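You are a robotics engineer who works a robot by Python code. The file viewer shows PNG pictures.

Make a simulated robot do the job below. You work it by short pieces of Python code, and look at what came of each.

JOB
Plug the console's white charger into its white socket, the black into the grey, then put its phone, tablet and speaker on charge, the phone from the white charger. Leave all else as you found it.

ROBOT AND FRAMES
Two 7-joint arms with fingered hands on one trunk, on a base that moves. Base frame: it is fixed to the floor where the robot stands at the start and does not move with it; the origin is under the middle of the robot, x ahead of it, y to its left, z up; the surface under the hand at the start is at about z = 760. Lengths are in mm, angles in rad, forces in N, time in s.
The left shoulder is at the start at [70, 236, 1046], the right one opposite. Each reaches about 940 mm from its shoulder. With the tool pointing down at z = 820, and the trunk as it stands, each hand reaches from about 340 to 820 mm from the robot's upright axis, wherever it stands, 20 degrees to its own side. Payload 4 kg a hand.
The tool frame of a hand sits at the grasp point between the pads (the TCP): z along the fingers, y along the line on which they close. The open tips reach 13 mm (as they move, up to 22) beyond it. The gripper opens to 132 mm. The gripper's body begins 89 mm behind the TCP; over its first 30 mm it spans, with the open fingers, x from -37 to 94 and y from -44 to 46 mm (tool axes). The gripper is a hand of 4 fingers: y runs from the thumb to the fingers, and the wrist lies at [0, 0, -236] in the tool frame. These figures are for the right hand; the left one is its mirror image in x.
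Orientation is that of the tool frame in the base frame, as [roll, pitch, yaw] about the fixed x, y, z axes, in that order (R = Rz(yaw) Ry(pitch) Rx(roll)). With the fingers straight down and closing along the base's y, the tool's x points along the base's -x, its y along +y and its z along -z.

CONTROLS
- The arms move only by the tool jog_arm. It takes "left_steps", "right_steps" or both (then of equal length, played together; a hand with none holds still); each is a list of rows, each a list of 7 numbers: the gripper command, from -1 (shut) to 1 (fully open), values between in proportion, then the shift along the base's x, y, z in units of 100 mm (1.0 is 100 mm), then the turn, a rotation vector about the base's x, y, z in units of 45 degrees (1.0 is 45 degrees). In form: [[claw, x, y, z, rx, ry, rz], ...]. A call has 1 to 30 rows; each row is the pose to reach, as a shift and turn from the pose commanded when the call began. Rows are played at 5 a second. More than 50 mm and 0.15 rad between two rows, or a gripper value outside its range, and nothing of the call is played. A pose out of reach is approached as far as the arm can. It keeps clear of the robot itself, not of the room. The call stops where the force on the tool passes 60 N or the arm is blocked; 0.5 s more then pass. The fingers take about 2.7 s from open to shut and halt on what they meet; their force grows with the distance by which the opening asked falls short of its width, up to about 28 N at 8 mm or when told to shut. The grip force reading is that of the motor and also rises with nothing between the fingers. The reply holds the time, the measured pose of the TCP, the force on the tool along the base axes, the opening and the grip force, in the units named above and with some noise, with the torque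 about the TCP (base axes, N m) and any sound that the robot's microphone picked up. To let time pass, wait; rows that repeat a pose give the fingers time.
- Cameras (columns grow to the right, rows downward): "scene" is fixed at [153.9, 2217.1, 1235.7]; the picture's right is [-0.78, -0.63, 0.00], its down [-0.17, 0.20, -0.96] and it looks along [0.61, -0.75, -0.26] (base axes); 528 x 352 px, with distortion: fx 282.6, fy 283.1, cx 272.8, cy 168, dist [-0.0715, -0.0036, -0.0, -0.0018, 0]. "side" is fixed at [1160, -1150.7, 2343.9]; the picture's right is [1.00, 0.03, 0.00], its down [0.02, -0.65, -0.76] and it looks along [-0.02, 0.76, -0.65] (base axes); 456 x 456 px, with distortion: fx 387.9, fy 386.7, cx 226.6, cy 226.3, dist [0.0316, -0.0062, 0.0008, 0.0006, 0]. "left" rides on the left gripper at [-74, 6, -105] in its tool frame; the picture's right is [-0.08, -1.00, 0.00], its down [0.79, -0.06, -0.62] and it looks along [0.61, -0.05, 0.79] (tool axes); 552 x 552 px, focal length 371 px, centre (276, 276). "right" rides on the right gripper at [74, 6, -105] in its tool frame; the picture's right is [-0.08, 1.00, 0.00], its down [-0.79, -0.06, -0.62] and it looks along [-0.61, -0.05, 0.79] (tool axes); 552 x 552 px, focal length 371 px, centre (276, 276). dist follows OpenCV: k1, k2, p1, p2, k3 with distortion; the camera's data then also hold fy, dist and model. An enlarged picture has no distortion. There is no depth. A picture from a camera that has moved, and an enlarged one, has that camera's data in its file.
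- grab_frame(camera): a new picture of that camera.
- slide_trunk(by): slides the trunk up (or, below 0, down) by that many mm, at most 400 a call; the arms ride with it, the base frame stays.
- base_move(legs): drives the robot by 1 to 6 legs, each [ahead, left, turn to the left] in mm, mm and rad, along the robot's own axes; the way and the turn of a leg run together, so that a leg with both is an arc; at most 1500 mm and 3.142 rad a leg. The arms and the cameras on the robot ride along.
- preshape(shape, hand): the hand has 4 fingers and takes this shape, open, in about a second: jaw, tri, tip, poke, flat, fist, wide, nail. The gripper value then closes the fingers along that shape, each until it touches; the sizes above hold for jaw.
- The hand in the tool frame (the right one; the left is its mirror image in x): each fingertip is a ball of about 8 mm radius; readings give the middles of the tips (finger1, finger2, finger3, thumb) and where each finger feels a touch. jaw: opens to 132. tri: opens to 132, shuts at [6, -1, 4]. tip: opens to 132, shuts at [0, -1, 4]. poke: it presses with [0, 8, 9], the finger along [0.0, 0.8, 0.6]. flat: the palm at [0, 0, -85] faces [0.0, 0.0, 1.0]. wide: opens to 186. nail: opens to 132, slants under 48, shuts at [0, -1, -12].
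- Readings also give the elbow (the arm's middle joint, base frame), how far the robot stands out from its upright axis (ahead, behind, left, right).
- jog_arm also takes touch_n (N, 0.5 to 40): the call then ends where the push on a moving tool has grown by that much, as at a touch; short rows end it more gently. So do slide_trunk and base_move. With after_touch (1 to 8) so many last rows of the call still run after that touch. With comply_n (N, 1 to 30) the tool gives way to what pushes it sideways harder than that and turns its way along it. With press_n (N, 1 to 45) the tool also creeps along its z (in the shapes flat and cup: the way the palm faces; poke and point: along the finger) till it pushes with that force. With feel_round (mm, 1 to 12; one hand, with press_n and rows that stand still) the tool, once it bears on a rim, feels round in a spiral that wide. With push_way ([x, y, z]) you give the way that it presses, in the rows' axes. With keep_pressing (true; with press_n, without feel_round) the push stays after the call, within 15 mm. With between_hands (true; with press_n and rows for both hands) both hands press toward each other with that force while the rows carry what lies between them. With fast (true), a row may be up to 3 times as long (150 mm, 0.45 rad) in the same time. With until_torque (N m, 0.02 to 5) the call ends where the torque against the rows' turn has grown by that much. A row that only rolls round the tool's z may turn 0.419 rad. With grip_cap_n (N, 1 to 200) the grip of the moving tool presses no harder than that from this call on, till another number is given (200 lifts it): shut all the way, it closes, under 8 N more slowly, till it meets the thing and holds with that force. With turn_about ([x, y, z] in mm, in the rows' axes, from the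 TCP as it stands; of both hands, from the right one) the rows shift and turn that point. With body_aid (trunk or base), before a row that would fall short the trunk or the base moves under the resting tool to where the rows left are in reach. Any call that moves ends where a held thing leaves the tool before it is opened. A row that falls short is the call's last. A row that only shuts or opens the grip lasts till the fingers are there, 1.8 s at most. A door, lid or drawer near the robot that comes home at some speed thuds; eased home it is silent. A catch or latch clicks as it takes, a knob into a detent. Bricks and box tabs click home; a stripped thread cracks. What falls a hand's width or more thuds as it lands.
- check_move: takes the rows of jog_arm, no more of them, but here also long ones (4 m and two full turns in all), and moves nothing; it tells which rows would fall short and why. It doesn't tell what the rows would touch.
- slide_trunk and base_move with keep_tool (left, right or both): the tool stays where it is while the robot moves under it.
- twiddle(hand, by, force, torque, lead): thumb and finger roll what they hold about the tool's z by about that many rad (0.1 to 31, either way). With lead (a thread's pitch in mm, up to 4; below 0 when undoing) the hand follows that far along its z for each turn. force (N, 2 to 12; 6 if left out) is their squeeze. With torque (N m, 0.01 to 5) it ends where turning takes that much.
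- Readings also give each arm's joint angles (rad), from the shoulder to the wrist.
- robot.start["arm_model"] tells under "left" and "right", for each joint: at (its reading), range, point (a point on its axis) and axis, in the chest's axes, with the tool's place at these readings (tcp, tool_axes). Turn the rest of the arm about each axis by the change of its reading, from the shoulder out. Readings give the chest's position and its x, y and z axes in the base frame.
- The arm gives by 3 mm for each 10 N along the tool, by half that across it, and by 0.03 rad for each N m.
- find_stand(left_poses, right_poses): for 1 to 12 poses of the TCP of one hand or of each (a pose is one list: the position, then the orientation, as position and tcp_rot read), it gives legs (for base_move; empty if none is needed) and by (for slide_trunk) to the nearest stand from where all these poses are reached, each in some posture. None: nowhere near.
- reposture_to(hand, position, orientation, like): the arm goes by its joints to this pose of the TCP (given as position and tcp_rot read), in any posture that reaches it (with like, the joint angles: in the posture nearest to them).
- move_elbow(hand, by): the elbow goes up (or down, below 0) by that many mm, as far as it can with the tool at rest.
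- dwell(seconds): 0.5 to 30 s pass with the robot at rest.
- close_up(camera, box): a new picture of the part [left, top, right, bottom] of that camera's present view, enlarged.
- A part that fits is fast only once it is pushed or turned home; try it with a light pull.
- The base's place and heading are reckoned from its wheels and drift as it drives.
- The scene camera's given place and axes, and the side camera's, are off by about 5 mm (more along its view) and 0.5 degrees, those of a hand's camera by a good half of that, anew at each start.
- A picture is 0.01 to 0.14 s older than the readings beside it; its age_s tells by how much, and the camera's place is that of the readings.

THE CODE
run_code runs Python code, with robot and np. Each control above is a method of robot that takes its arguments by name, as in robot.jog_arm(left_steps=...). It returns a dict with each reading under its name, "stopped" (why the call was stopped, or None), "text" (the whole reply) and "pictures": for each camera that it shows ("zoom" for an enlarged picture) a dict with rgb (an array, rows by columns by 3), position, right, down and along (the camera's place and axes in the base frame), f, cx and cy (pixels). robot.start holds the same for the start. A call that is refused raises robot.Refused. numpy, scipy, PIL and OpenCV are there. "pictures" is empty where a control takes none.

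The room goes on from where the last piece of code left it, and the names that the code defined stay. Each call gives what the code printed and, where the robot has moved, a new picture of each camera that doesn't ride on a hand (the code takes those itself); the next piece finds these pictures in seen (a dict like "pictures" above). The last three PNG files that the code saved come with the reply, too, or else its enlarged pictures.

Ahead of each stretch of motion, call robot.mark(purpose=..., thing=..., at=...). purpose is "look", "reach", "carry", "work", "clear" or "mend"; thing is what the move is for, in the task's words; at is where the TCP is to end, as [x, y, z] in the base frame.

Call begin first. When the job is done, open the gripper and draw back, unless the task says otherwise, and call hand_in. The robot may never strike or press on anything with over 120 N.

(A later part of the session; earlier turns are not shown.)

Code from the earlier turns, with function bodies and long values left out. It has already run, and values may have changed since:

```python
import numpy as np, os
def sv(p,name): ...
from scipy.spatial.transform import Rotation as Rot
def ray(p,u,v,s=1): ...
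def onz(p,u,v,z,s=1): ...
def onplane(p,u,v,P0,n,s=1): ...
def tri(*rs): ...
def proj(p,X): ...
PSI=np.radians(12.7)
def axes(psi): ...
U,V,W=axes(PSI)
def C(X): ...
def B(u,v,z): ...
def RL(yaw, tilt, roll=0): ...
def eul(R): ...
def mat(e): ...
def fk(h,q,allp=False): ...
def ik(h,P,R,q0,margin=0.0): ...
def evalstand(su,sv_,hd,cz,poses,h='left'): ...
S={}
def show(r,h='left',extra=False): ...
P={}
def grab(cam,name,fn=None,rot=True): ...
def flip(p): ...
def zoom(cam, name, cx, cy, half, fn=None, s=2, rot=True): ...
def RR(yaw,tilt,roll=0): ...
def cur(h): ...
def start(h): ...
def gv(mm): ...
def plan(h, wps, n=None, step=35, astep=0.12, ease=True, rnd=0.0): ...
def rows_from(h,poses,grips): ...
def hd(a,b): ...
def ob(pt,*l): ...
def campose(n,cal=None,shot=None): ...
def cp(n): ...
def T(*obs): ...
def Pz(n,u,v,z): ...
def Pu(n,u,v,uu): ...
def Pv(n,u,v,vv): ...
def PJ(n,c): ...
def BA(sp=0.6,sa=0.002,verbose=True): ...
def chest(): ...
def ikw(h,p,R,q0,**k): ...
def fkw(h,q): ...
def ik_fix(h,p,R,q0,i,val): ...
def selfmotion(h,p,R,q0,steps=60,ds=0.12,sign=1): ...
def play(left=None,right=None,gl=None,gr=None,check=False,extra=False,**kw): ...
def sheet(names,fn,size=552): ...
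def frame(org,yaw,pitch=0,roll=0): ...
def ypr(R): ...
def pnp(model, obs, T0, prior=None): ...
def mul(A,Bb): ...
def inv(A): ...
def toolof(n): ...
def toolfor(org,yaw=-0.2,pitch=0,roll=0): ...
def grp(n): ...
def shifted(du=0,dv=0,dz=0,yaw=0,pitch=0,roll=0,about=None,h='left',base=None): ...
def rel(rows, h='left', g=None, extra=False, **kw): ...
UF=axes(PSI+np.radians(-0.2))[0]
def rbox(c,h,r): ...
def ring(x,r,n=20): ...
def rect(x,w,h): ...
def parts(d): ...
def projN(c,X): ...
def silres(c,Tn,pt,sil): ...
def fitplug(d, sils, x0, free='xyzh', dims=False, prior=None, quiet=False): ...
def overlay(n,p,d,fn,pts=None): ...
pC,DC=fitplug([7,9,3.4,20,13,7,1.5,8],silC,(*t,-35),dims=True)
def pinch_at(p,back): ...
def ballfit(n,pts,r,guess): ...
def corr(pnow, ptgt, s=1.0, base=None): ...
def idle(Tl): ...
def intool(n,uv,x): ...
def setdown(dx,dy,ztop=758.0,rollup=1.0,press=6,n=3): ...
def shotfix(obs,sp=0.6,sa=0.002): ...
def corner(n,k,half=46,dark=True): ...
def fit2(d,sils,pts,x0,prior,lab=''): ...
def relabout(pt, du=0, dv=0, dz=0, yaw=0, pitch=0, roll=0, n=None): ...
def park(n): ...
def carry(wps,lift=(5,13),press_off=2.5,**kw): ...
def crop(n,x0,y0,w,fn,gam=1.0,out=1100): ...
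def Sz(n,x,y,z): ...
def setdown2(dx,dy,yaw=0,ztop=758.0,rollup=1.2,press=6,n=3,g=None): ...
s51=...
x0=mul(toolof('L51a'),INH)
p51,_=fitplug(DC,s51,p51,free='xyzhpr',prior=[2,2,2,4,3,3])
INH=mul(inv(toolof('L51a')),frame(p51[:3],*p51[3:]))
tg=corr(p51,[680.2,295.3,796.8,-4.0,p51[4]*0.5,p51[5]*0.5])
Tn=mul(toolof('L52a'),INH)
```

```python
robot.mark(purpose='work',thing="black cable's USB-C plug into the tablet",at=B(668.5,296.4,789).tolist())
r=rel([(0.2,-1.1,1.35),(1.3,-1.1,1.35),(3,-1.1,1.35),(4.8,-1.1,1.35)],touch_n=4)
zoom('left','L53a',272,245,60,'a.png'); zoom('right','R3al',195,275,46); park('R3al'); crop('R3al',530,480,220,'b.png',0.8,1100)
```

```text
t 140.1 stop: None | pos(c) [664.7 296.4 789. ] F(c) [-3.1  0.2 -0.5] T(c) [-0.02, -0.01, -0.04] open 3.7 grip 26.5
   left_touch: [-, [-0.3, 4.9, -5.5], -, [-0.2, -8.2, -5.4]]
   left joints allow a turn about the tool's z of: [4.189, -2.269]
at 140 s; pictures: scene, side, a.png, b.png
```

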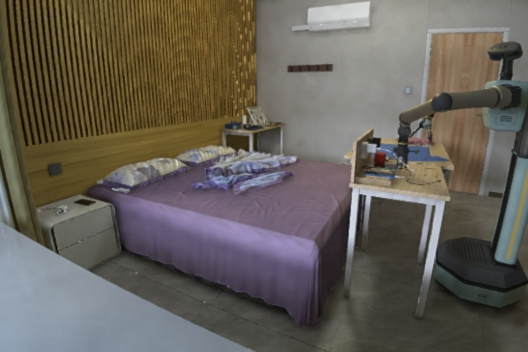

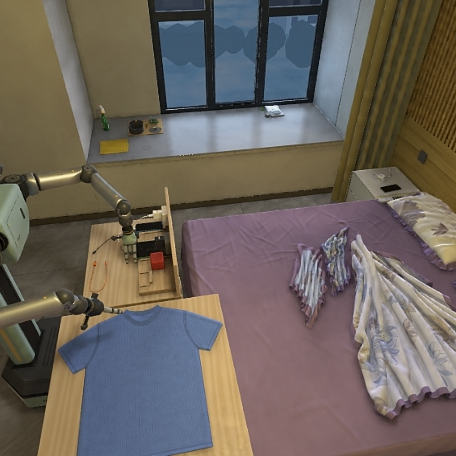

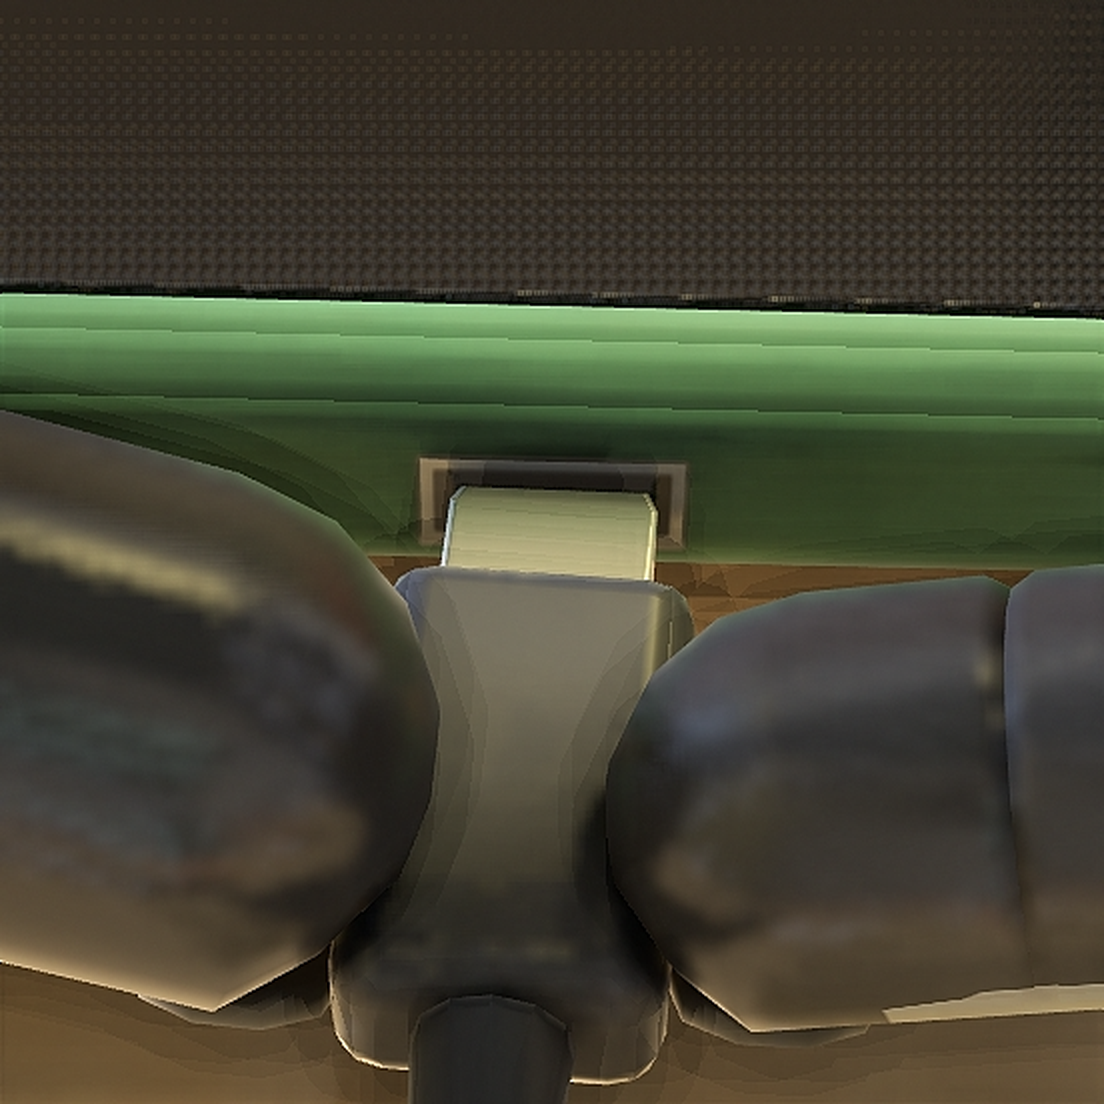

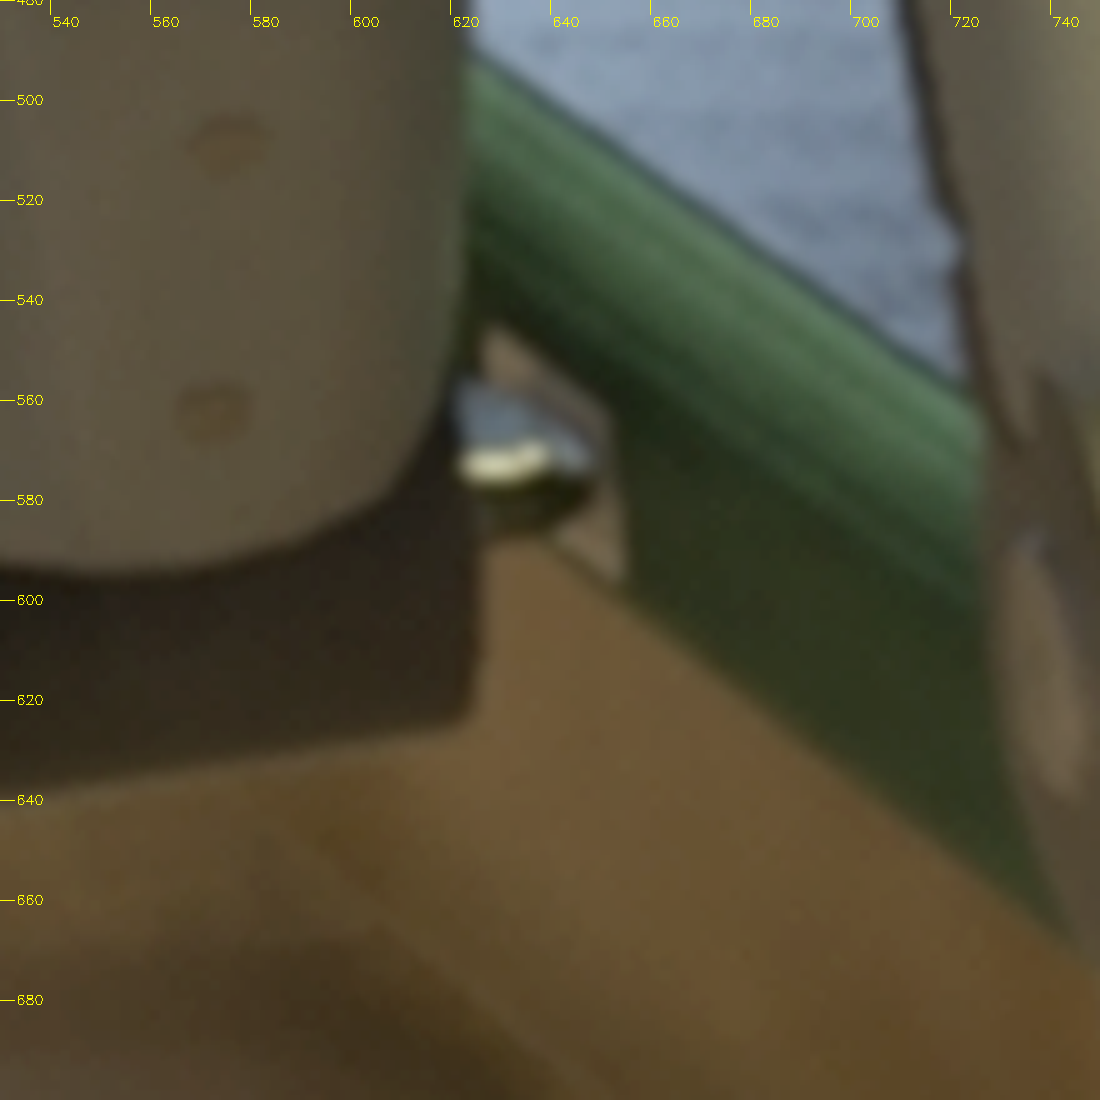

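```python
r=rel([(2.5,0,0),(4,0,0),(4,0,0),(4,0,0)],press_n=18,push_way=UF,extra=True)
zoom('left','L54a',272,255,60,'a.png'); zoom('right','R3am',195,275,46,'b.png'); park('R3am')
```

```text
t 141.2 stop: None | pos(c) [670.5 295.9 789.3] F(c) [-13.3  -1.    1.5] T(c) [-0.02, -0.07, -0.07] open 3.7 grip 25.9
   left_tcp_rot: [3.122, 0.011, 0.148]
   left_mean force: [-11.29, -4.02, 1.52]
   left_fingertips: [[-23.4, 78.0, 3.4], [0.5, 9.7, -10.3], [23.4, 78.4, 3.4], [0.8, -14.2, -12.0]]
   left_touch: [-, [0.4, 5.1, -5.1], [26.9, 74.1, -2.2], [0.4, -7.3, -5.7]]
   left_joint angles: [1.478, 0.497, -1.883, 1.384, -1.194, 0.003, 0.867]
   left_elbow: [372.9, 593.2, 1209.8]
   right_mean force: [0.16, -0.22, 0.01]
   left joints allow a turn about the tool's z of: [4.189, -2.269]
   heard: snap
at 141 s; pictures: scene, side, a.png, b.png
```

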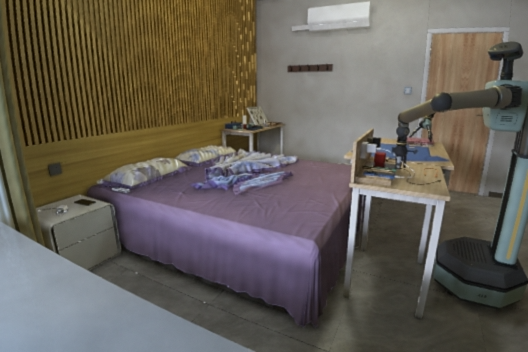

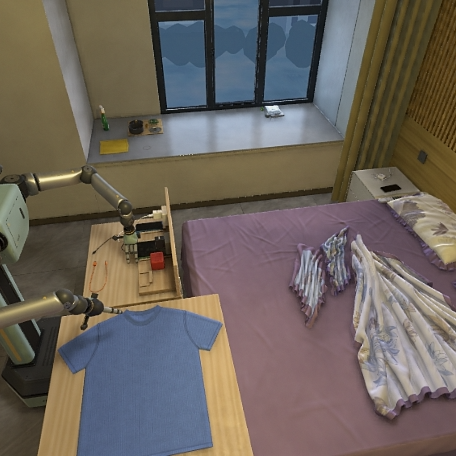

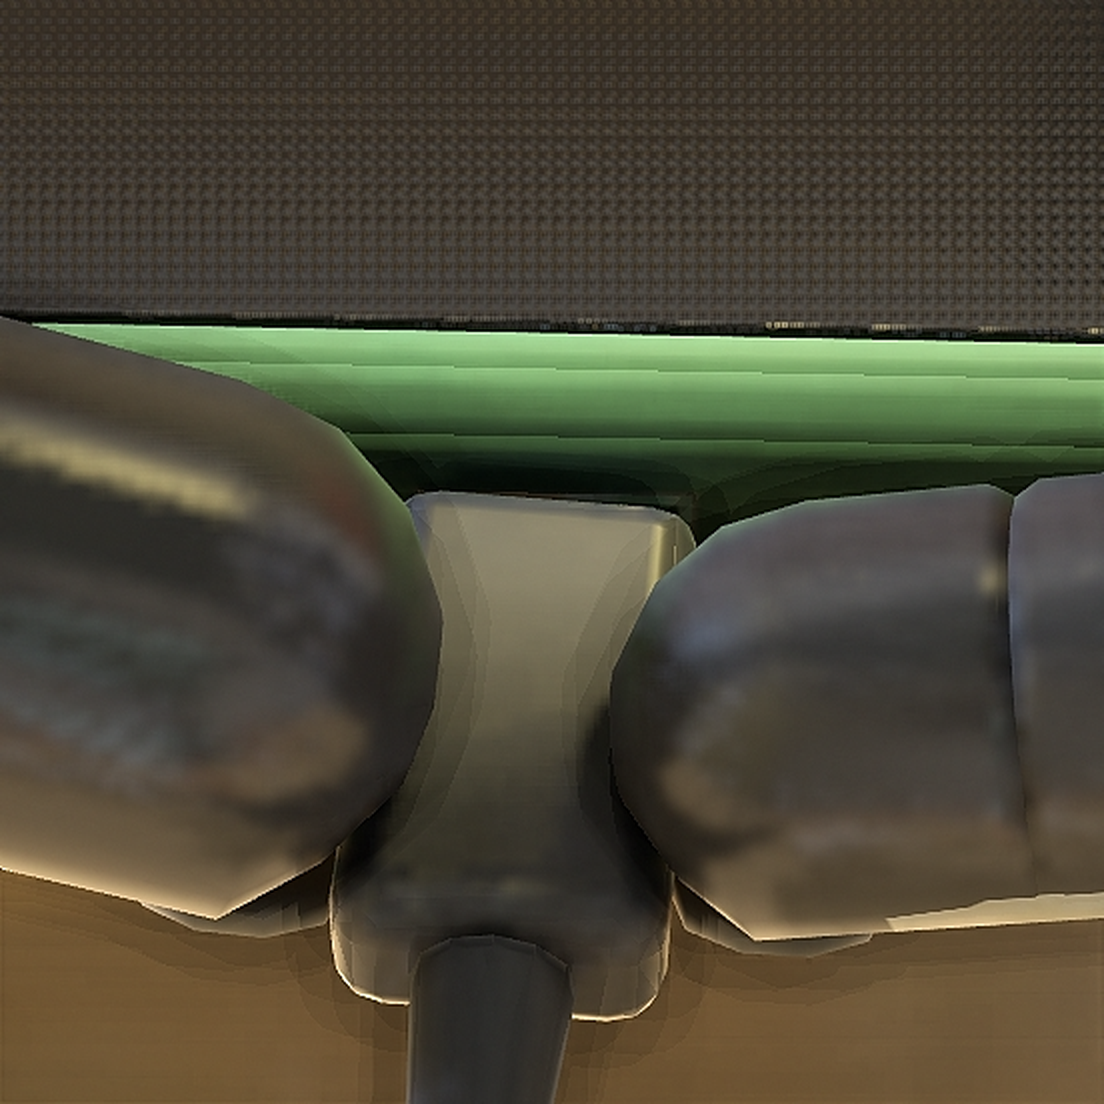

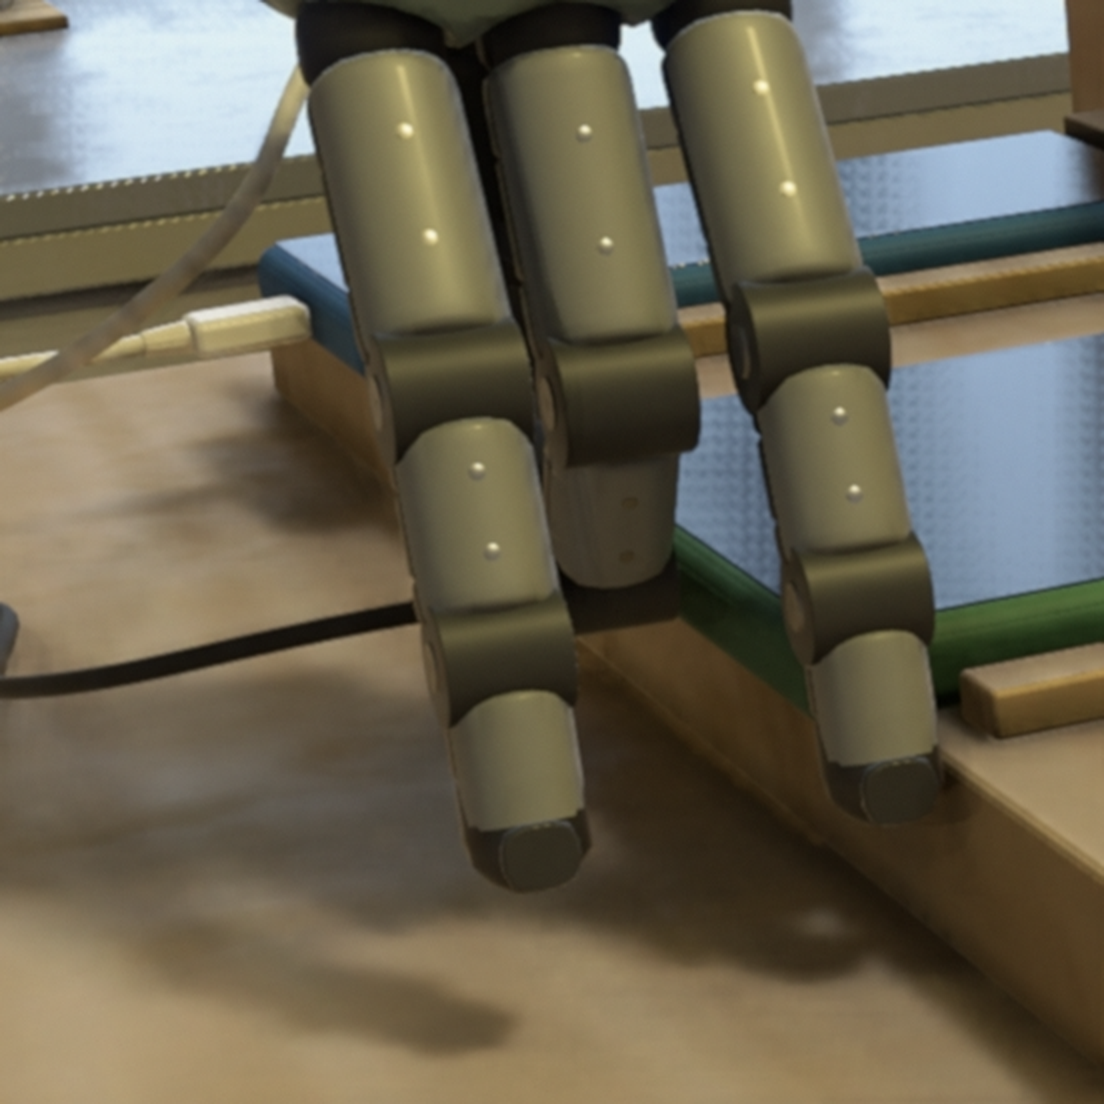

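```python
zoom('side','SD54',125,262,45,'a.png')
zoom('right','R3an',305,240,70,'b.png'); park('R3an')
zoom('side','SD54b',160,256,20,'c.png')
```

```text
at 141 s; pictures: a.png, b.png, c.png
```

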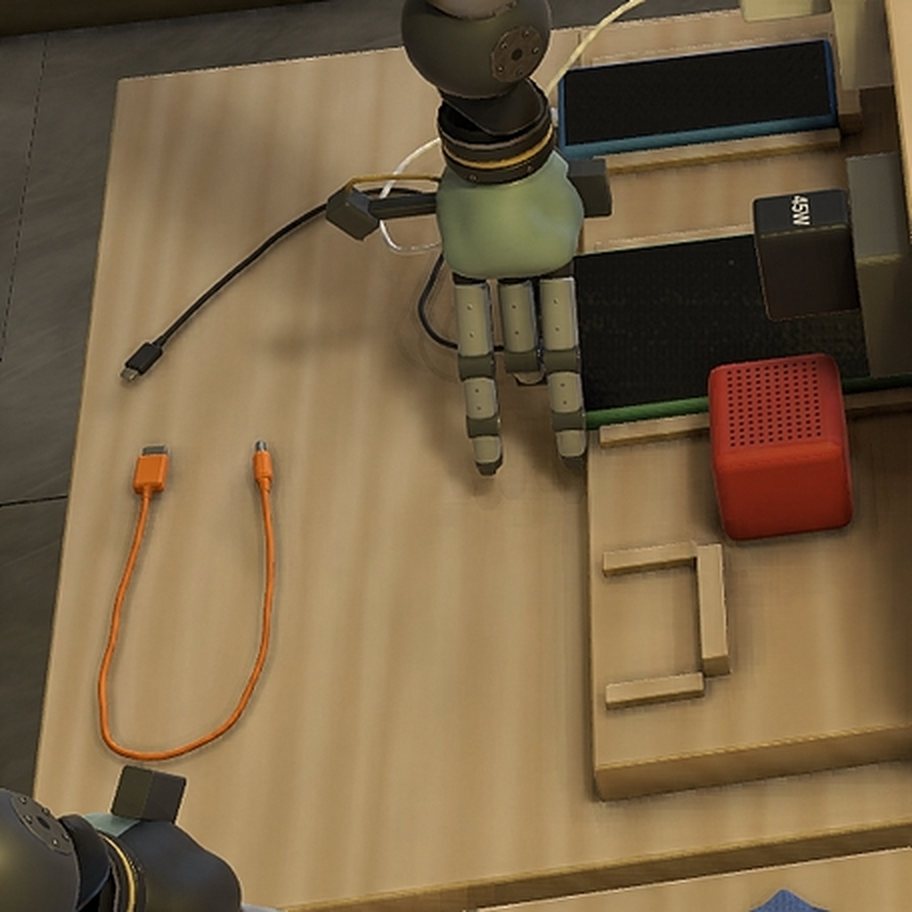

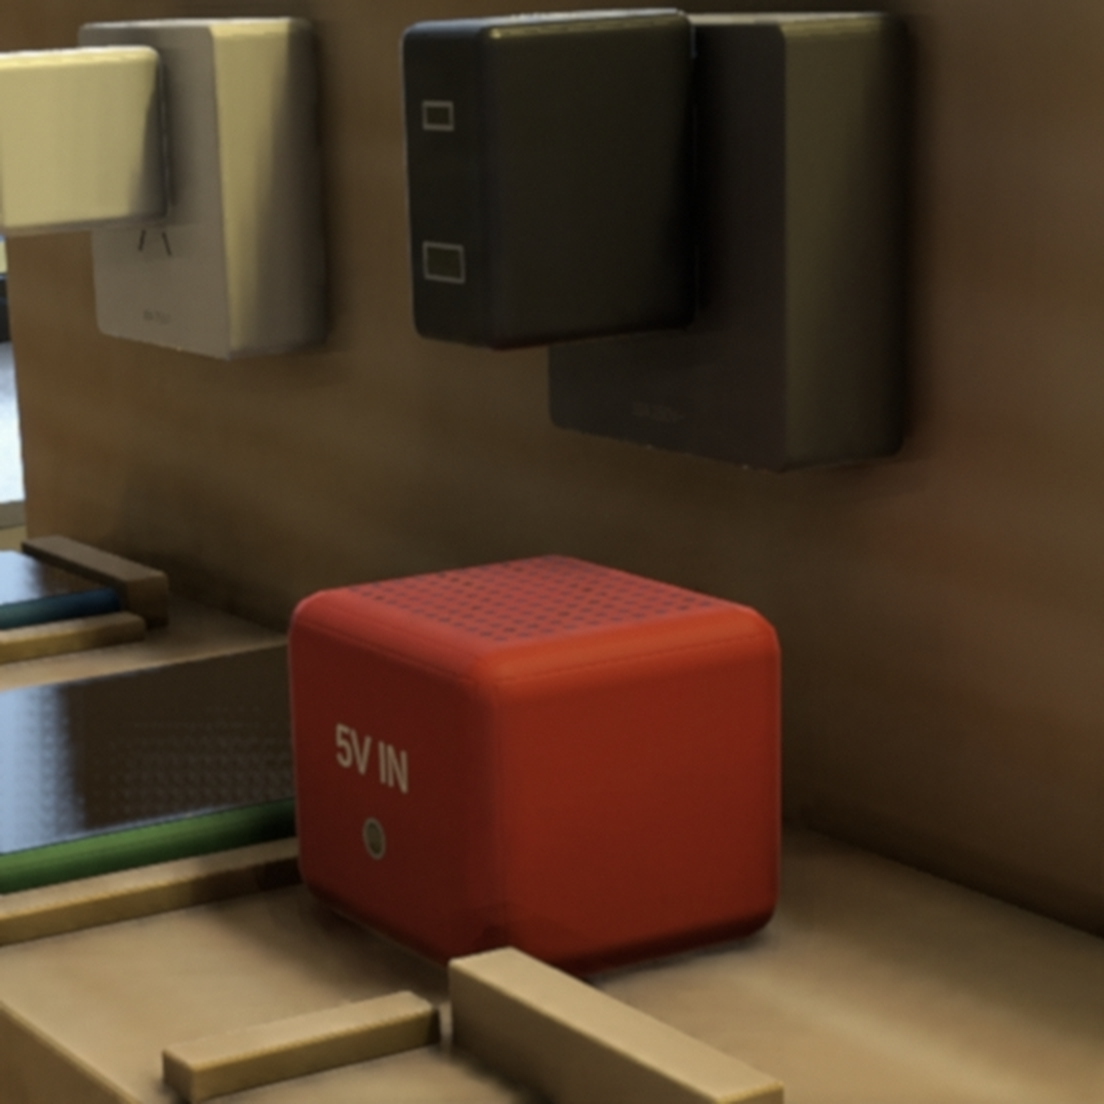

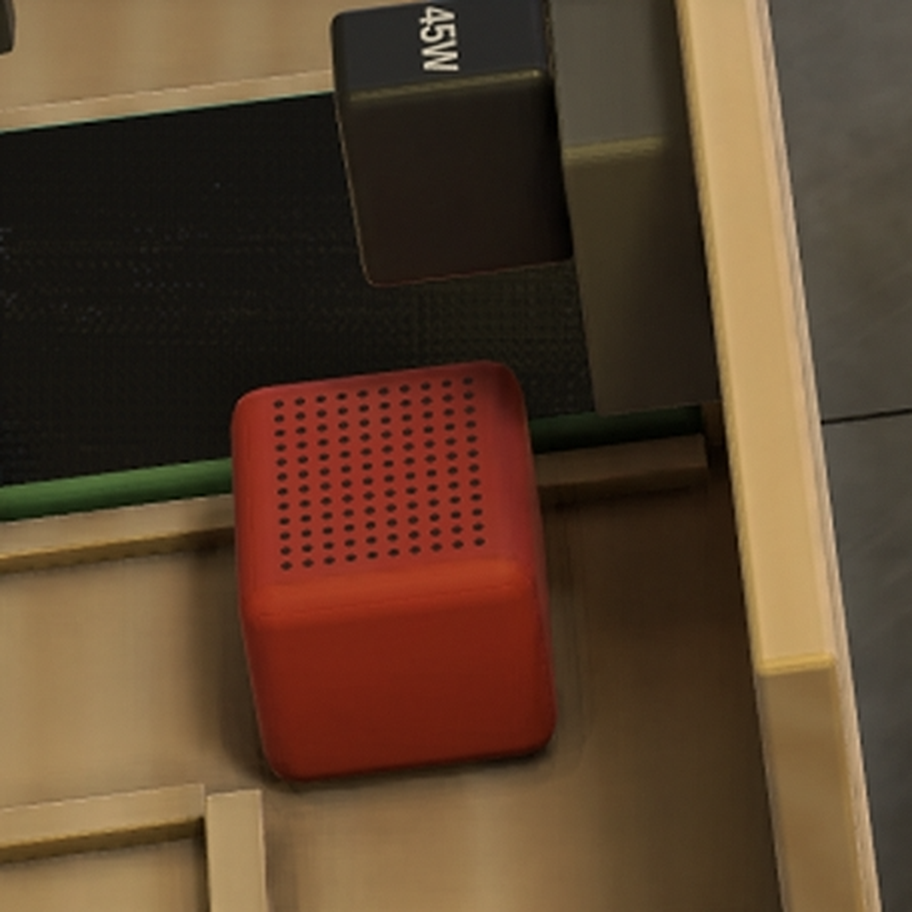

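```python
zoom('right','R3ao',185,225,85,'a.png'); park('R3ao')
Tl=cur('left')
def intoolpl(n,x,y,Tl,axis,val):
    X=onplane(cp(n),x,y,Tl[0]+Tl[1][:,axis]*val,Tl[1][:,axis]); return (Tl[1].T@(X-Tl[0])).round(1)
T50=toolof('L50a'); T48=toolof('L48a')
for k,(x,y) in dict(thDIP=(637,517),thPIP=(752,320),fDIP=(140,617)).items(): print(k,intoolpl('R3ai',x,y,T50,0,11))
for k,(x,y) in dict(thPIPout=(818,320),thMCP=(545,75),thMCPout=(612,30)).items(): print(k,intoolpl('R3ai',x,y,T50,0,0))
for k,(x,y) in dict(boxBR=(422,98),boxBL=(333,103),boxT=(405,0)).items(): print(k,intoolpl('R3ag',x,y,T48,0,53))
print('palm',intoolpl('R3ag',592,50,T48,0,0),intoolpl('R3ag',520,140,T48,0,0))
print('socket side',Pv('R3an',783,470,152),Pv('R3an',900,452,152),Pv('R3an',783,22,152),Pu('R3an',783,470,855.3),Pu('R3an',550,425,855.3))
print('speaker',Pu('R3an',374,838,766.6),Pv('R3an',780,650,134),Pv('R3an',778,915,134),Pu('R3an',290,630,774))
print('dots',Pz('R3an',492,640,856),Pz('R3an',715,603,856),Pz('R3an',555,558,856),Pz('R3an',352,590,856))
print('charger',Pu('R3an',438,116,804.6),Pu('R3an',444,263,804.6),Pu('R3an',492,349,804.6),Pu('R3an',403,35,804.6))
```

```text
thDIP [ 11.  -34.  -18.7]
thPIP [ 11.  -54.3 -45.9]
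fDIP [ 11.   33.9 -17.3]
thPIPout [  0.  -66.  -41.4]
thMCP [ -0.  -32.3 -85. ]
thMCPout [ -0.  -42.5 -90.4]
boxBR [  53.    -5.5 -106.4]
boxBL [  53.     8.5 -107.4]
boxT [  53.    -5.7 -123.3]
palm [   0.   -45.4 -104.1] [ -0.  -29.8 -88.8]
socket side [855.5 152.  874.9] [884.6 152.  874.9] [855.6 152.  959.4] [855.3 151.8 875. ] [855.3 234.7 874.3]
speaker [766.6 162.9 813.8] [840.9 134.  844.4] [840.3 134.  791.1] [774.  207.1 845.5]
dots [776.9 134.7 856. ] [825.2 133.2 856. ] [825.6 188.2 856. ] [778.7 189.1 856. ]
charger [804.6 193.4 944.6] [804.6 193.  916.7] [804.6 176.2 901.5] [804.6 205.5 959.7]
at 141 s; pictures: a.png
```

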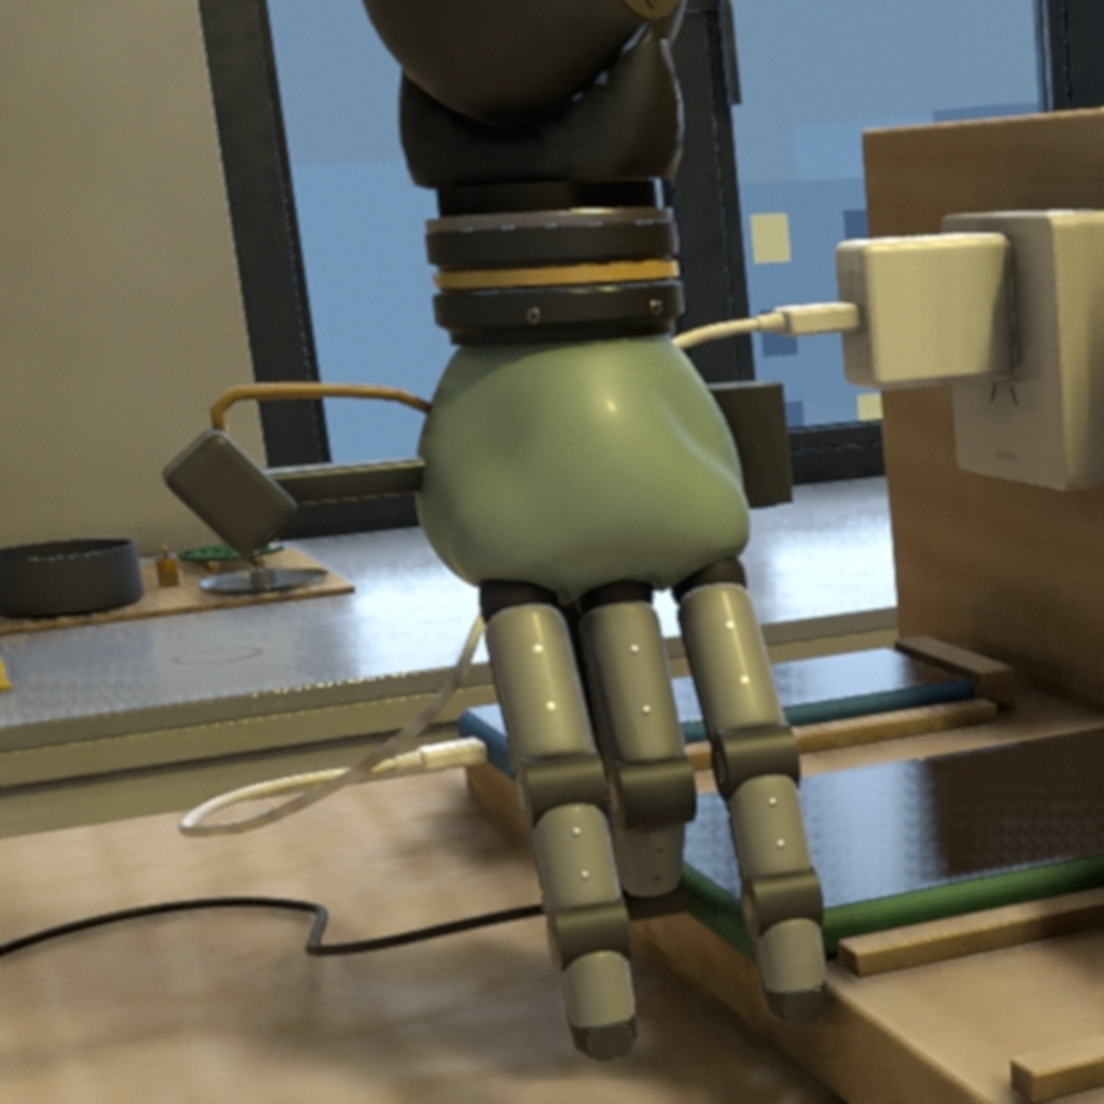

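```python
for k,(x,y,yy) in dict(boxBR=(792,501,8),boxTR=(782,383,8),palmR=(749,520,25),palmL=(418,480,0),wristL=(432,290,0),wristR=(683,290,0),wtop=(680,100,0),camL=(163,473,15),camT=(213,430,15),camR=(298,510,15),camB=(255,557,15),wire=(230,385,0)).items(): print(k,intoolpl('R3ao',x,y,Tl,1,yy))
for yy in (55,63,70):
    print(yy,'PIPf',intoolpl('R3ao',760,755,Tl,1,yy),'PIPr',intoolpl('R3ao',565,788,Tl,1,yy),'PIPm',intoolpl('R3ao',655,790,Tl,1,yy))
for yy in (72,78): print(yy,'DIPf',intoolpl('R3ao',785,905,Tl,1,yy),'DIPr',intoolpl('R3ao',592,935,Tl,1,yy))
print('MCP',intoolpl('R3ao',710,580,Tl,1,35),intoolpl('R3ao',518,595,Tl,1,35))
print([k for k in P if k[0]=='R'][:30])
print(robot.start['arm_model'].keys())
```

```text
boxBR [  53.6    8.  -106.2]
boxTR [  53.6    8.  -136. ]
palmR [  37.3   25.  -104.4]
palmL [ -37.5   -0.  -118.7]
wristL [ -28.7   -0.  -163.3]
wristR [  32.4   -0.  -160. ]
wtop [  36.    -0.  -205.3]
camL [ -95.5   15.  -126.4]
camT [ -83.5   15.  -135.1]
camR [ -67.5   15.  -115.4]
camB [ -78.4   15.  -105.5]
wire [ -77.4    0.  -144.2]
55 PIPf [ 26.8  55.  -51.5] PIPr [-20.5  55.  -49.9] PIPm [  0.6  55.  -46.4]
63 PIPf [ 24.7  63.  -53.2] PIPr [-21.9  63.  -51.6] PIPm [ -1.2  63.  -48.3]
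70 PIPf [ 22.8  70.  -54.8] PIPr [-23.2  70.  -53.2] PIPm [ -2.7  70.  -49.9]
72 DIPf [ 25.1  72.  -18.1] DIPr [-21.1  72.  -18.3]
78 DIPf [ 23.5  78.  -19.8] DIPr [-22.3  78.  -20. ]
MCP [ 23.6  35.  -92. ] [-22.7  35.  -93.2]
['R1', 'R1a', 'R1b', 'R1c', 'R1d', 'R1e', 'R1f', 'R1g', 'R1h', 'R2', 'R2a', 'R2b', 'R2c', 'R2d', 'R3a', 'R3b', 'R3c', 'R3d', 'R3e', 'R3f', 'R3g', 'R3h', 'R3i', 'R3j', 'R3k', 'R3l', 'R3m', 'R3n', 'R3o', 'R3p']
dict_keys(['left', 'right'])
at 141 s; pictures: none, as the robot has not moved
```

```python
def chain(pts,rad,step=5):
    out=[]
    for (a,ra),(b,rb) in zip(zip(pts,rad),zip(pts[1:],rad[1:])):
        a=np.array(a,float);b=np.array(b,float);n=max(2,int(np.linalg.norm(b-a)/step)+1)
        out+=[np.r_[a+(b-a)*s,ra+(rb-ra)*s] for s in np.linspace(0,1,n)]
    return out
def boxs(lo,hi,r,step=9):
    ax=[np.linspace(l+r,h-r,max(2,int((h-l-2*r)/step)+1)) for l,h in zip(lo,hi)]
    return [np.r_[x,y,z,r] for x in ax[0] for y in ax[1] for z in ax[2]]
def body():
    return boxs([30,-6,-136],[54,9,-106],2,6)+boxs([-38,-46,-150],[38,46,-88],16,12)+chain([(0,0,-150),(0,0,-205),(0,0,-236)],[33,36,45],10)+boxs([-97,-12,-137],[-65,24,-102],6)+chain([(-38,6,-121),(-70,6,-121)],[7,7])
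def handm(kind):
    s=body()
    if kind=='nail':
        for x in(-23,23): s+=chain([(x,33,-92),(x,66,-53),(x,76,-19),(x,78,4)],[11,12,11,9])
        s+=chain([(0,33,-92),(0,57,-46),(0,33,-17),(0,10,-10)],[11,12,11,8])+chain([(0,-32,-88),(0,-54,-46),(0,-34,-19),(0,-14,-12)],[13,13,11,9])
    elif kind=='nailopen':
        for x in(-23,23): s+=chain([(x,33,-92),(x,72,-58),(x,92,-32),(x,104,-12)],[11,12,11,9])
        s+=chain([(0,33,-92),(0,60,-48),(0,41,-18),(0,19,-11)],[11,12,11,8])+chain([(0,-32,-88),(0,-58,-49),(0,-41,-21),(0,-21,-13)],[13,13,11,9])
    elif kind=='jaw':
        for x in(-23,0,23): s+=chain([(x,33,-92),(x,38,-41),(x,16,-16),(x,8,5)],[11,12,11,8.5])
        s+=chain([(0,-32,-88),(0,-38,-41),(0,-17,-16),(0,-10,4)],[13,13,11,9])
    return np.array(s)
HM={k:handm(k) for k in('nail','nailopen','jaw')}
Mc=np.column_stack([U,V,W])
def place(kind,Tt,h):
    s=HM[kind].copy()
    if h=='right': s[:,0]*=-1
    return np.c_[(s[:,:3]@Tt[1].T+Tt[0])@Mc,s[:,3]]
FIX=dict(board=([884.6,-20,760],[905,620,1005],0),socket=([855.5,152,875],[885,238,961],2),charger=([804.3,178,901],[856,211,962],3),speaker=([766.6,125.5,790],[838,204,856],8),riser=([695,-12,760],[885,590,790],0),stop=([752.8,35,790],[765.5,115,805.7],0),railL=([702,119,790],[753,129,796.5],0),railR=([702,23,790],[753,33,796.5],0),trail=([703,213,790],[880,223,796.6],0),tablet=([683,228,790],[884,364,803.5],2))
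def dbox(s,b):
    lo,hi,r=np.array(b[0])+b[2],np.array(b[1])-b[2],b[2]
    d=np.maximum(lo-s[:,:3],s[:,:3]-hi); return np.linalg.norm(np.maximum(d,0),axis=1)+np.minimum(d.max(1),0)-r-s[:,3]
from scipy.spatial.distance import cdist
def dhh(a,b): return (cdist(a[:,:3],b[:,:3])-a[:,3:4]-b[:,3]).min()
def clear(s): return {k:round(float(dbox(s,b).min()),1) for k,b in FIX.items()}
def leftpose(utip,roll,pitch,back=23,yaw=0):
    R=Rot.from_rotvec(U*np.radians(-roll)).as_matrix()@RL(yaw,pitch)
    return (B(utip-back,164.6,813.7)-R@np.array([0,-1,-9]),R)
for roll,pitch in((14,0),(14,6),(16,6),(12,8)):
    for ut in (760,775.5):
        Tl_=leftpose(ut,roll,pitch); print(roll,pitch,ut,C(Tl_[0]),idle(Tl_)[0],clear(place('nail',Tl_,'left')))
```

```text
14 0 760 [737.  161.5 805.2] [760.   84.9 820.7] {'board': 93.6, 'socket': 64.5, 'charger': 13.3, 'speaker': 15.9, 'riser': 14.4, 'stop': 5.5, 'railL': 21.3, 'railR': 48.0, 'trail': 12.4, 'tablet': 16.5}
14 0 775.5 [752.5 161.5 805.2] [775.5  84.9 820.7] {'board': 78.1, 'socket': 49.0, 'charger': -2.2, 'speaker': 3.1, 'riser': 14.4, 'stop': 8.6, 'railL': 21.3, 'railR': 48.0, 'trail': 12.4, 'tablet': 16.5}
14 6 760 [737.9 161.5 805.3] [761.2  85.5 823.1] {'board': 104.2, 'socket': 75.1, 'charger': 23.9, 'speaker': 18.2, 'riser': 14.4, 'stop': 7.9, 'railL': 21.3, 'railR': 46.5, 'trail': 12.4, 'tablet': 16.4}
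14 6 775.5 [753.4 161.5 805.3] [776.7  85.5 823.1] {'board': 88.7, 'socket': 59.6, 'charger': 8.4, 'speaker': 3.9, 'riser': 14.4, 'stop': 11.3, 'railL': 21.3, 'railR': 46.5, 'trail': 12.4, 'tablet': 16.4}
16 6 760 [737.9 161.2 805.4] [761.2  85.9 825.8] {'board': 104.2, 'socket': 75.1, 'charger': 23.9, 'speaker': 17.7, 'riser': 13.2, 'stop': 10.7, 'railL': 22.1, 'railR': 47.9, 'trail': 11.4, 'tablet': 14.8}
16 6 775.5 [753.4 161.2 805.4] [776.7  85.9 825.8] {'board': 88.7, 'socket': 59.6, 'charger': 8.4, 'speaker': 3.9, 'riser': 13.2, 'stop': 13.6, 'railL': 22.1, 'railR': 47.9, 'trail': 11.4, 'tablet': 14.8}
12 8 760 [738.3 161.8 805.2] [761.5  85.4 821.1] {'board': 107.9, 'socket': 78.8, 'charger': 27.6, 'speaker': 19.4, 'riser': 14.9, 'stop': 6.0, 'railL': 20.3, 'railR': 45.0, 'trail': 13.4, 'tablet': 17.9}
12 8 775.5 [753.8 161.8 805.2] [777.   85.4 821.1] {'board': 92.4, 'socket': 63.3, 'charger': 12.1, 'speaker': 4.2, 'riser': 14.9, 'stop': 9.9, 'railL': 20.3, 'railR': 45.0, 'trail': 13.4, 'tablet': 17.9}
at 141 s; pictures: none, as the robot has not moved
```

```python
from scipy.optimize import differential_evolution
LH=place('nail',leftpose(775.5,14,5),'left'); LH0=place('nail',leftpose(760,14,5),'left')
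def Rright(tilt,az,spin):
    # fingers point toward console azimuth az, tilt from vertical; at spin 0 the camera is toward the robot
    f,l,_=axes(PSI+np.radians(az)); t=np.radians(tilt); z=np.sin(t)*f-np.cos(t)*W; x=l; y=np.cross(z,x)
    return np.column_stack([x,y,z])@Rot.from_euler('z',spin,degrees=True).as_matrix()
TIPS=np.array([[23,8,5,8],[0,8,5,8],[-23,8,5,8],[0,-10,4,8.5]],float)
def rightpose(x):
    cu,cv,tilt,az,spin=x; R=Rright(tilt,az,spin)
    tp=TIPS[:,:3]@R.T; k=np.argmin(tp[:,2]-TIPS[:,3])
    return (B(cu,cv,856+TIPS[k,3])-tp[k],R),k
def score(x,verbose=False):
    Tr,k=rightpose(x); s=place('jaw',Tr,'right')
    c={n:dbox(s,FIX[n]).min() for n in('board','socket','charger','riser','stop')}
    far=np.linalg.norm(s[:,:3]-np.array([x[0],x[1],864]),axis=1)>22
    c['speaker']=dbox(s[far],FIX['speaker']).min()+5
    c['hand']=min(dhh(s,LH),dhh(s,LH0))
    if verbose: print(np.round(x,1),k,C(Tr[0]),{n:round(float(v),1) for n,v in c.items()})
    return -min(c.values())
for vmin in (140,150,158):
    o=differential_evolution(score,[(790,824),(vmin,170),(15,75),(50,120),(-50,50)],popsize=10,maxiter=25,seed=1,tol=1e-3,polish=False); score(o.x,True)
```

```text
[811.1 140.3  53.7  93.8  25.9] 3 [815.3 142.7 874.1] {'board': 9.7, 'socket': 9.3, 'charger': 20.9, 'riser': 65.5, 'stop': 61.9, 'speaker': 11.3, 'hand': 9.2}
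[809.6 150.1  62.1  94.7  20.4] 3 [813.  151.3 874.7] {'board': 8.4, 'socket': 6.7, 'charger': 17.9, 'riser': 59.4, 'stop': 55.6, 'speaker': 7.0, 'hand': 6.6}
[812.9 158.4  61.4  85.4  13.6] 3 [815.4 159.4 875. ] {'board': 22.9, 'socket': 4.8, 'charger': 10.4, 'riser': 59.1, 'stop': 54.3, 'speaker': 4.4, 'hand': 4.9}
at 141 s; pictures: none, as the robot has not moved
```

```python
xr=[811,144,57,93.5,23]; score(xr,True); TR,_=rightpose(xr)
TLf=leftpose(775.5,14,5)
hovb=(B(515,254,781),RL(96.4,0))
def chk(Ls,Rs,gl=-1,gr=-1):
    a={}
    if Ls: a['left_steps']=rows_from('left',Ls,[gl]*len(Ls))
    if Rs: a['right_steps']=rows_from('right',Rs,[gr]*len(Rs))
    return robot.check_move(**a)['text']
R0p=cur('right'); pre=(TR[0]-TR[1][:,2]*70+W*15,TR[1])
Ls=[(B(650,290,840),RL(0,0)),(B(560,260,830),RL(60,0)),hovb,(B(515,254,757),RL(96.4,3)),(B(560,230,830),RL(60,0)),(B(690,165,830),TLf[1]),leftpose(760,14,5),leftpose(760,14,5),TLf,leftpose(790,14,5)]
Rs=[R0p]*5+[pre,pre,TR,TR,TR]
print(chk(Ls,Rs))
```

```text
[811.  144.   57.   93.5  23. ] 3 [814.8 145.9 874.4] {'board': 10.0, 'socket': 7.7, 'charger': 19.7, 'riser': 64.4, 'stop': 59.3, 'speaker': 12.1, 'hand': 8.4}
right hand would fall short: row 8, 9, 10 (row 8: the arm is stretched; short by 50.0 mm and 0.0 rad; the last pose is in reach with the trunk moved by -50.0 mm; with body_aid the robot looks for a place from which the rows are in reach)
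left fingertips at the last pose, as now bent (base frame): [[715.0, 248.0, 819.0], [720.0, 321.0, 818.0], [759.0, 259.0, 824.0], [715.0, 344.0, 814.0]]
right fingertips at the last pose, as now bent (base frame): [[757.0, 368.0, 937.0], [779.0, 369.0, 929.0], [801.0, 370.0, 922.0], [744.0, 280.0, 815.0]]
at 141 s; pictures: scene, side
```

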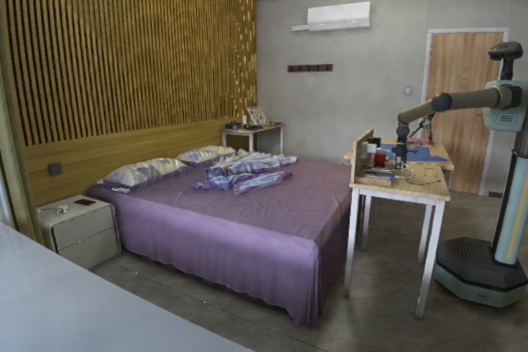

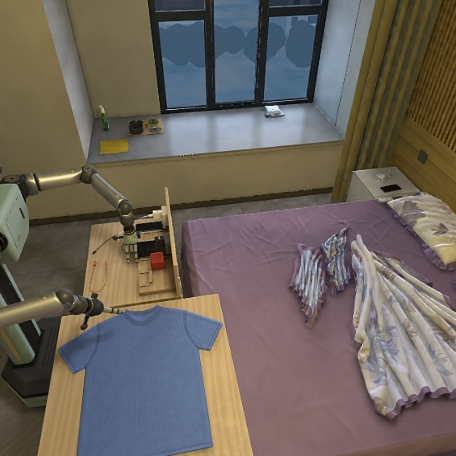

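```python
o_,Rb_=chest(); print(C(o_))
for j in robot.start['arm_model']['right']['joints'] if isinstance(robot.start['arm_model']['right'],dict) and 'joints' in robot.start['arm_model']['right'] else []: print(j)
print(robot.start['arm_model']['right'])
```

```text
[  92.9  138.3 1245.2]
{'at': [2.38429, 0.24051, -1.49016, 1.98392, -1.45979, 0.82764, 1.82596], 'range': [[-1.15192, 2.96706], [-0.40143, 2.56563], [-2.56563, 2.56563], [0.03491, 2.51327], [-1.46608, 1.46608], [-2.00713, 2.00713], [-3.00197, 3.00197]], 'point': [[67.7, -163.9, 0.2], [67.7, -237.2, 0.1], [137.0, -262.1, 73.7], [302.1, -289.9, 252.8], [274.4, -9.4, 255.4], [330.6, 5.3, 202.6], [330.8, 5.5, 147.6]], 'axis': [[0.0, -1.0, -0.0016], [0.7282, 0.0011, -0.6854], [0.6656, -0.2394, 0.7069], [-0.739, -0.0793, 0.669], [0.6514, 0.1693, 0.7396], [-0.2527, 0.9675, 0.0011], [0.0044, 0.0023, -1.0]], 'slides': [False, False, False, False, False, False, False], 'tcp': [331.6, 5.9, -33.7], 'tool_axes': [[-1.0, -0.0003, -0.0044], [-0.0003, 1.0, 0.0023], [0.0044, 0.0023, -1.0]]}
at 141 s; pictures: none, as the robot has not moved
```

```python
qR=S['r']['right_joint angles']; qL=S['r']['left_joint angles']
def ikd(h,Tt,q0,dz=0,du=0):
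    o,Rb=chest(); o=o+W*dz+U*du; return ik(h,Rb.T@(Tt[0]-o),Rb.T@Tt[1],np.array(q0,float))
sh=o_+Rb_@np.array([67.7,-237.2,0]); print(C(sh))
for az in (93.5,85,75):
    Tt=rightpose([811,144,57,az,23])[0]; w=Tt[0]-236*Tt[1][:,2]
    for dz in (0,-60,-120,-180):
        q_,e_,m_=ikd('right',Tt,qR,dz); print(az,dz,round(np.linalg.norm(w-sh-W*dz)),q_.round(2),round(e_,1),round(m_,2))
print(robot.find_stand(right_poses=[TR[0].tolist()+eul(TR[1])] if isinstance(eul(TR[1]),list) else [TR[0].tolist()+list(eul(TR[1]))])['text'])
```

```text
[ 149.7 -101.8 1244.8]
93.5 0 721 [ 1.3 -0.  -2.2  0.2 -0.   1.3  1.7] 8.0 0.14
93.5 -60 703 [ 1.4  0.1 -2.1  0.4 -0.2  1.2  1.6] 0.0 0.37
93.5 -120 690 [ 1.6  0.1 -2.   0.6 -0.4  1.2  1.4] 0.0 0.51
93.5 -180 682 [ 1.6  0.1 -1.9  0.6 -0.6  1.2  1.4] 0.0 0.55
85 0 694 [ 1.3  0.1 -1.9  0.5 -0.4  1.   1.4] 0.0 0.47
85 -60 675 [ 1.4  0.2 -1.7  0.7 -0.7  0.8  1.2] 0.0 0.59
85 -120 661 [ 1.5  0.2 -1.6  0.8 -0.8  0.8  1.3] 0.0 0.65
85 -180 653 [ 1.6  0.3 -1.6  0.8 -0.8  0.8  1.3] 0.0 0.68
75 0 663 [ 1.2  0.3 -1.4  0.8 -0.7  0.5  1.1] 0.0 0.66
75 -60 643 [ 1.3  0.3 -1.4  0.9 -0.8  0.5  1.3] 0.0 0.72
75 -120 629 [ 1.4  0.4 -1.4  1.  -0.8  0.5  1.4] 0.0 0.7
75 -180 620 [ 1.5  0.4 -1.4  1.1 -0.8  0.5  1.5] 0.0 0.67
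legs: [[75.0, 75.0, 0.0], [0.0, 0.0, 0.262]]
by: -100.0
at 141 s; pictures: scene, side
```

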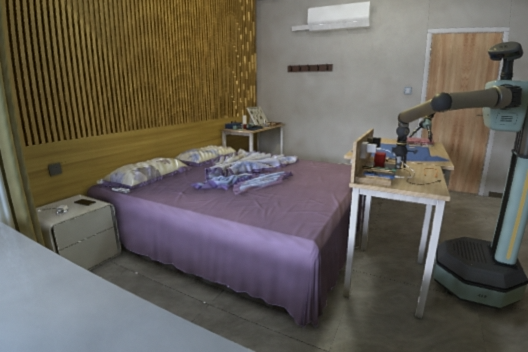

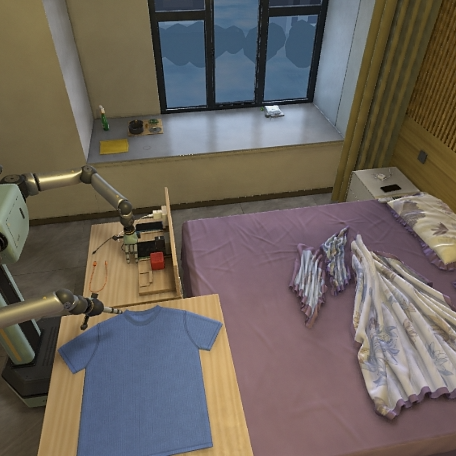

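```python
def score2(x,lim):
    Tr,k=rightpose(x); w=Tr[0]-236*Tr[1][:,2]
    return score(x)+0.5*max(0,np.linalg.norm(w-sh)-lim)
sols={}
for lim in (665,678,690):
    o=differential_evolution(score2,[(790,826),(141,170),(15,75),(50,120),(-50,60)],args=(lim,),popsize=10,maxiter=35,seed=2,tol=1e-3,polish=False); score(o.x,True); sols[lim]=o.x
    Tt=rightpose(o.x)[0]; pre=(Tt[0]-Tt[1][:,2]*70+W*15,Tt[1]); print(lim,np.linalg.norm(Tt[0]-236*Tt[1][:,2]-sh).round(),chk(None,[pre,Tt]).split('\n')[0])
```

```text
[818.3 141.1  57.2  73.5   4. ] 3 [819.6 142.8 875.1] {'board': 31.8, 'socket': 6.4, 'charger': 20.9, 'riser': 62.4, 'stop': 56.7, 'speaker': 12.6, 'hand': 6.5}
665 662.0 every row is in reach
[814.  141.   45.2  81.   12.6] 3 [816.7 144.7 874.2] {'board': 26.5, 'socket': 7.7, 'charger': 17.1, 'riser': 65.5, 'stop': 66.1, 'speaker': 15.7, 'hand': 7.7}
678 678.0 every row is in reach
[812.8 141.1  47.1  85.5  16.7] 3 [815.9 144.4 874.2] {'board': 21.7, 'socket': 8.1, 'charger': 18.3, 'riser': 65.5, 'stop': 65.2, 'speaker': 14.4, 'hand': 8.2}
690 689.0 every row is in reach
at 141 s; pictures: scene, side
```

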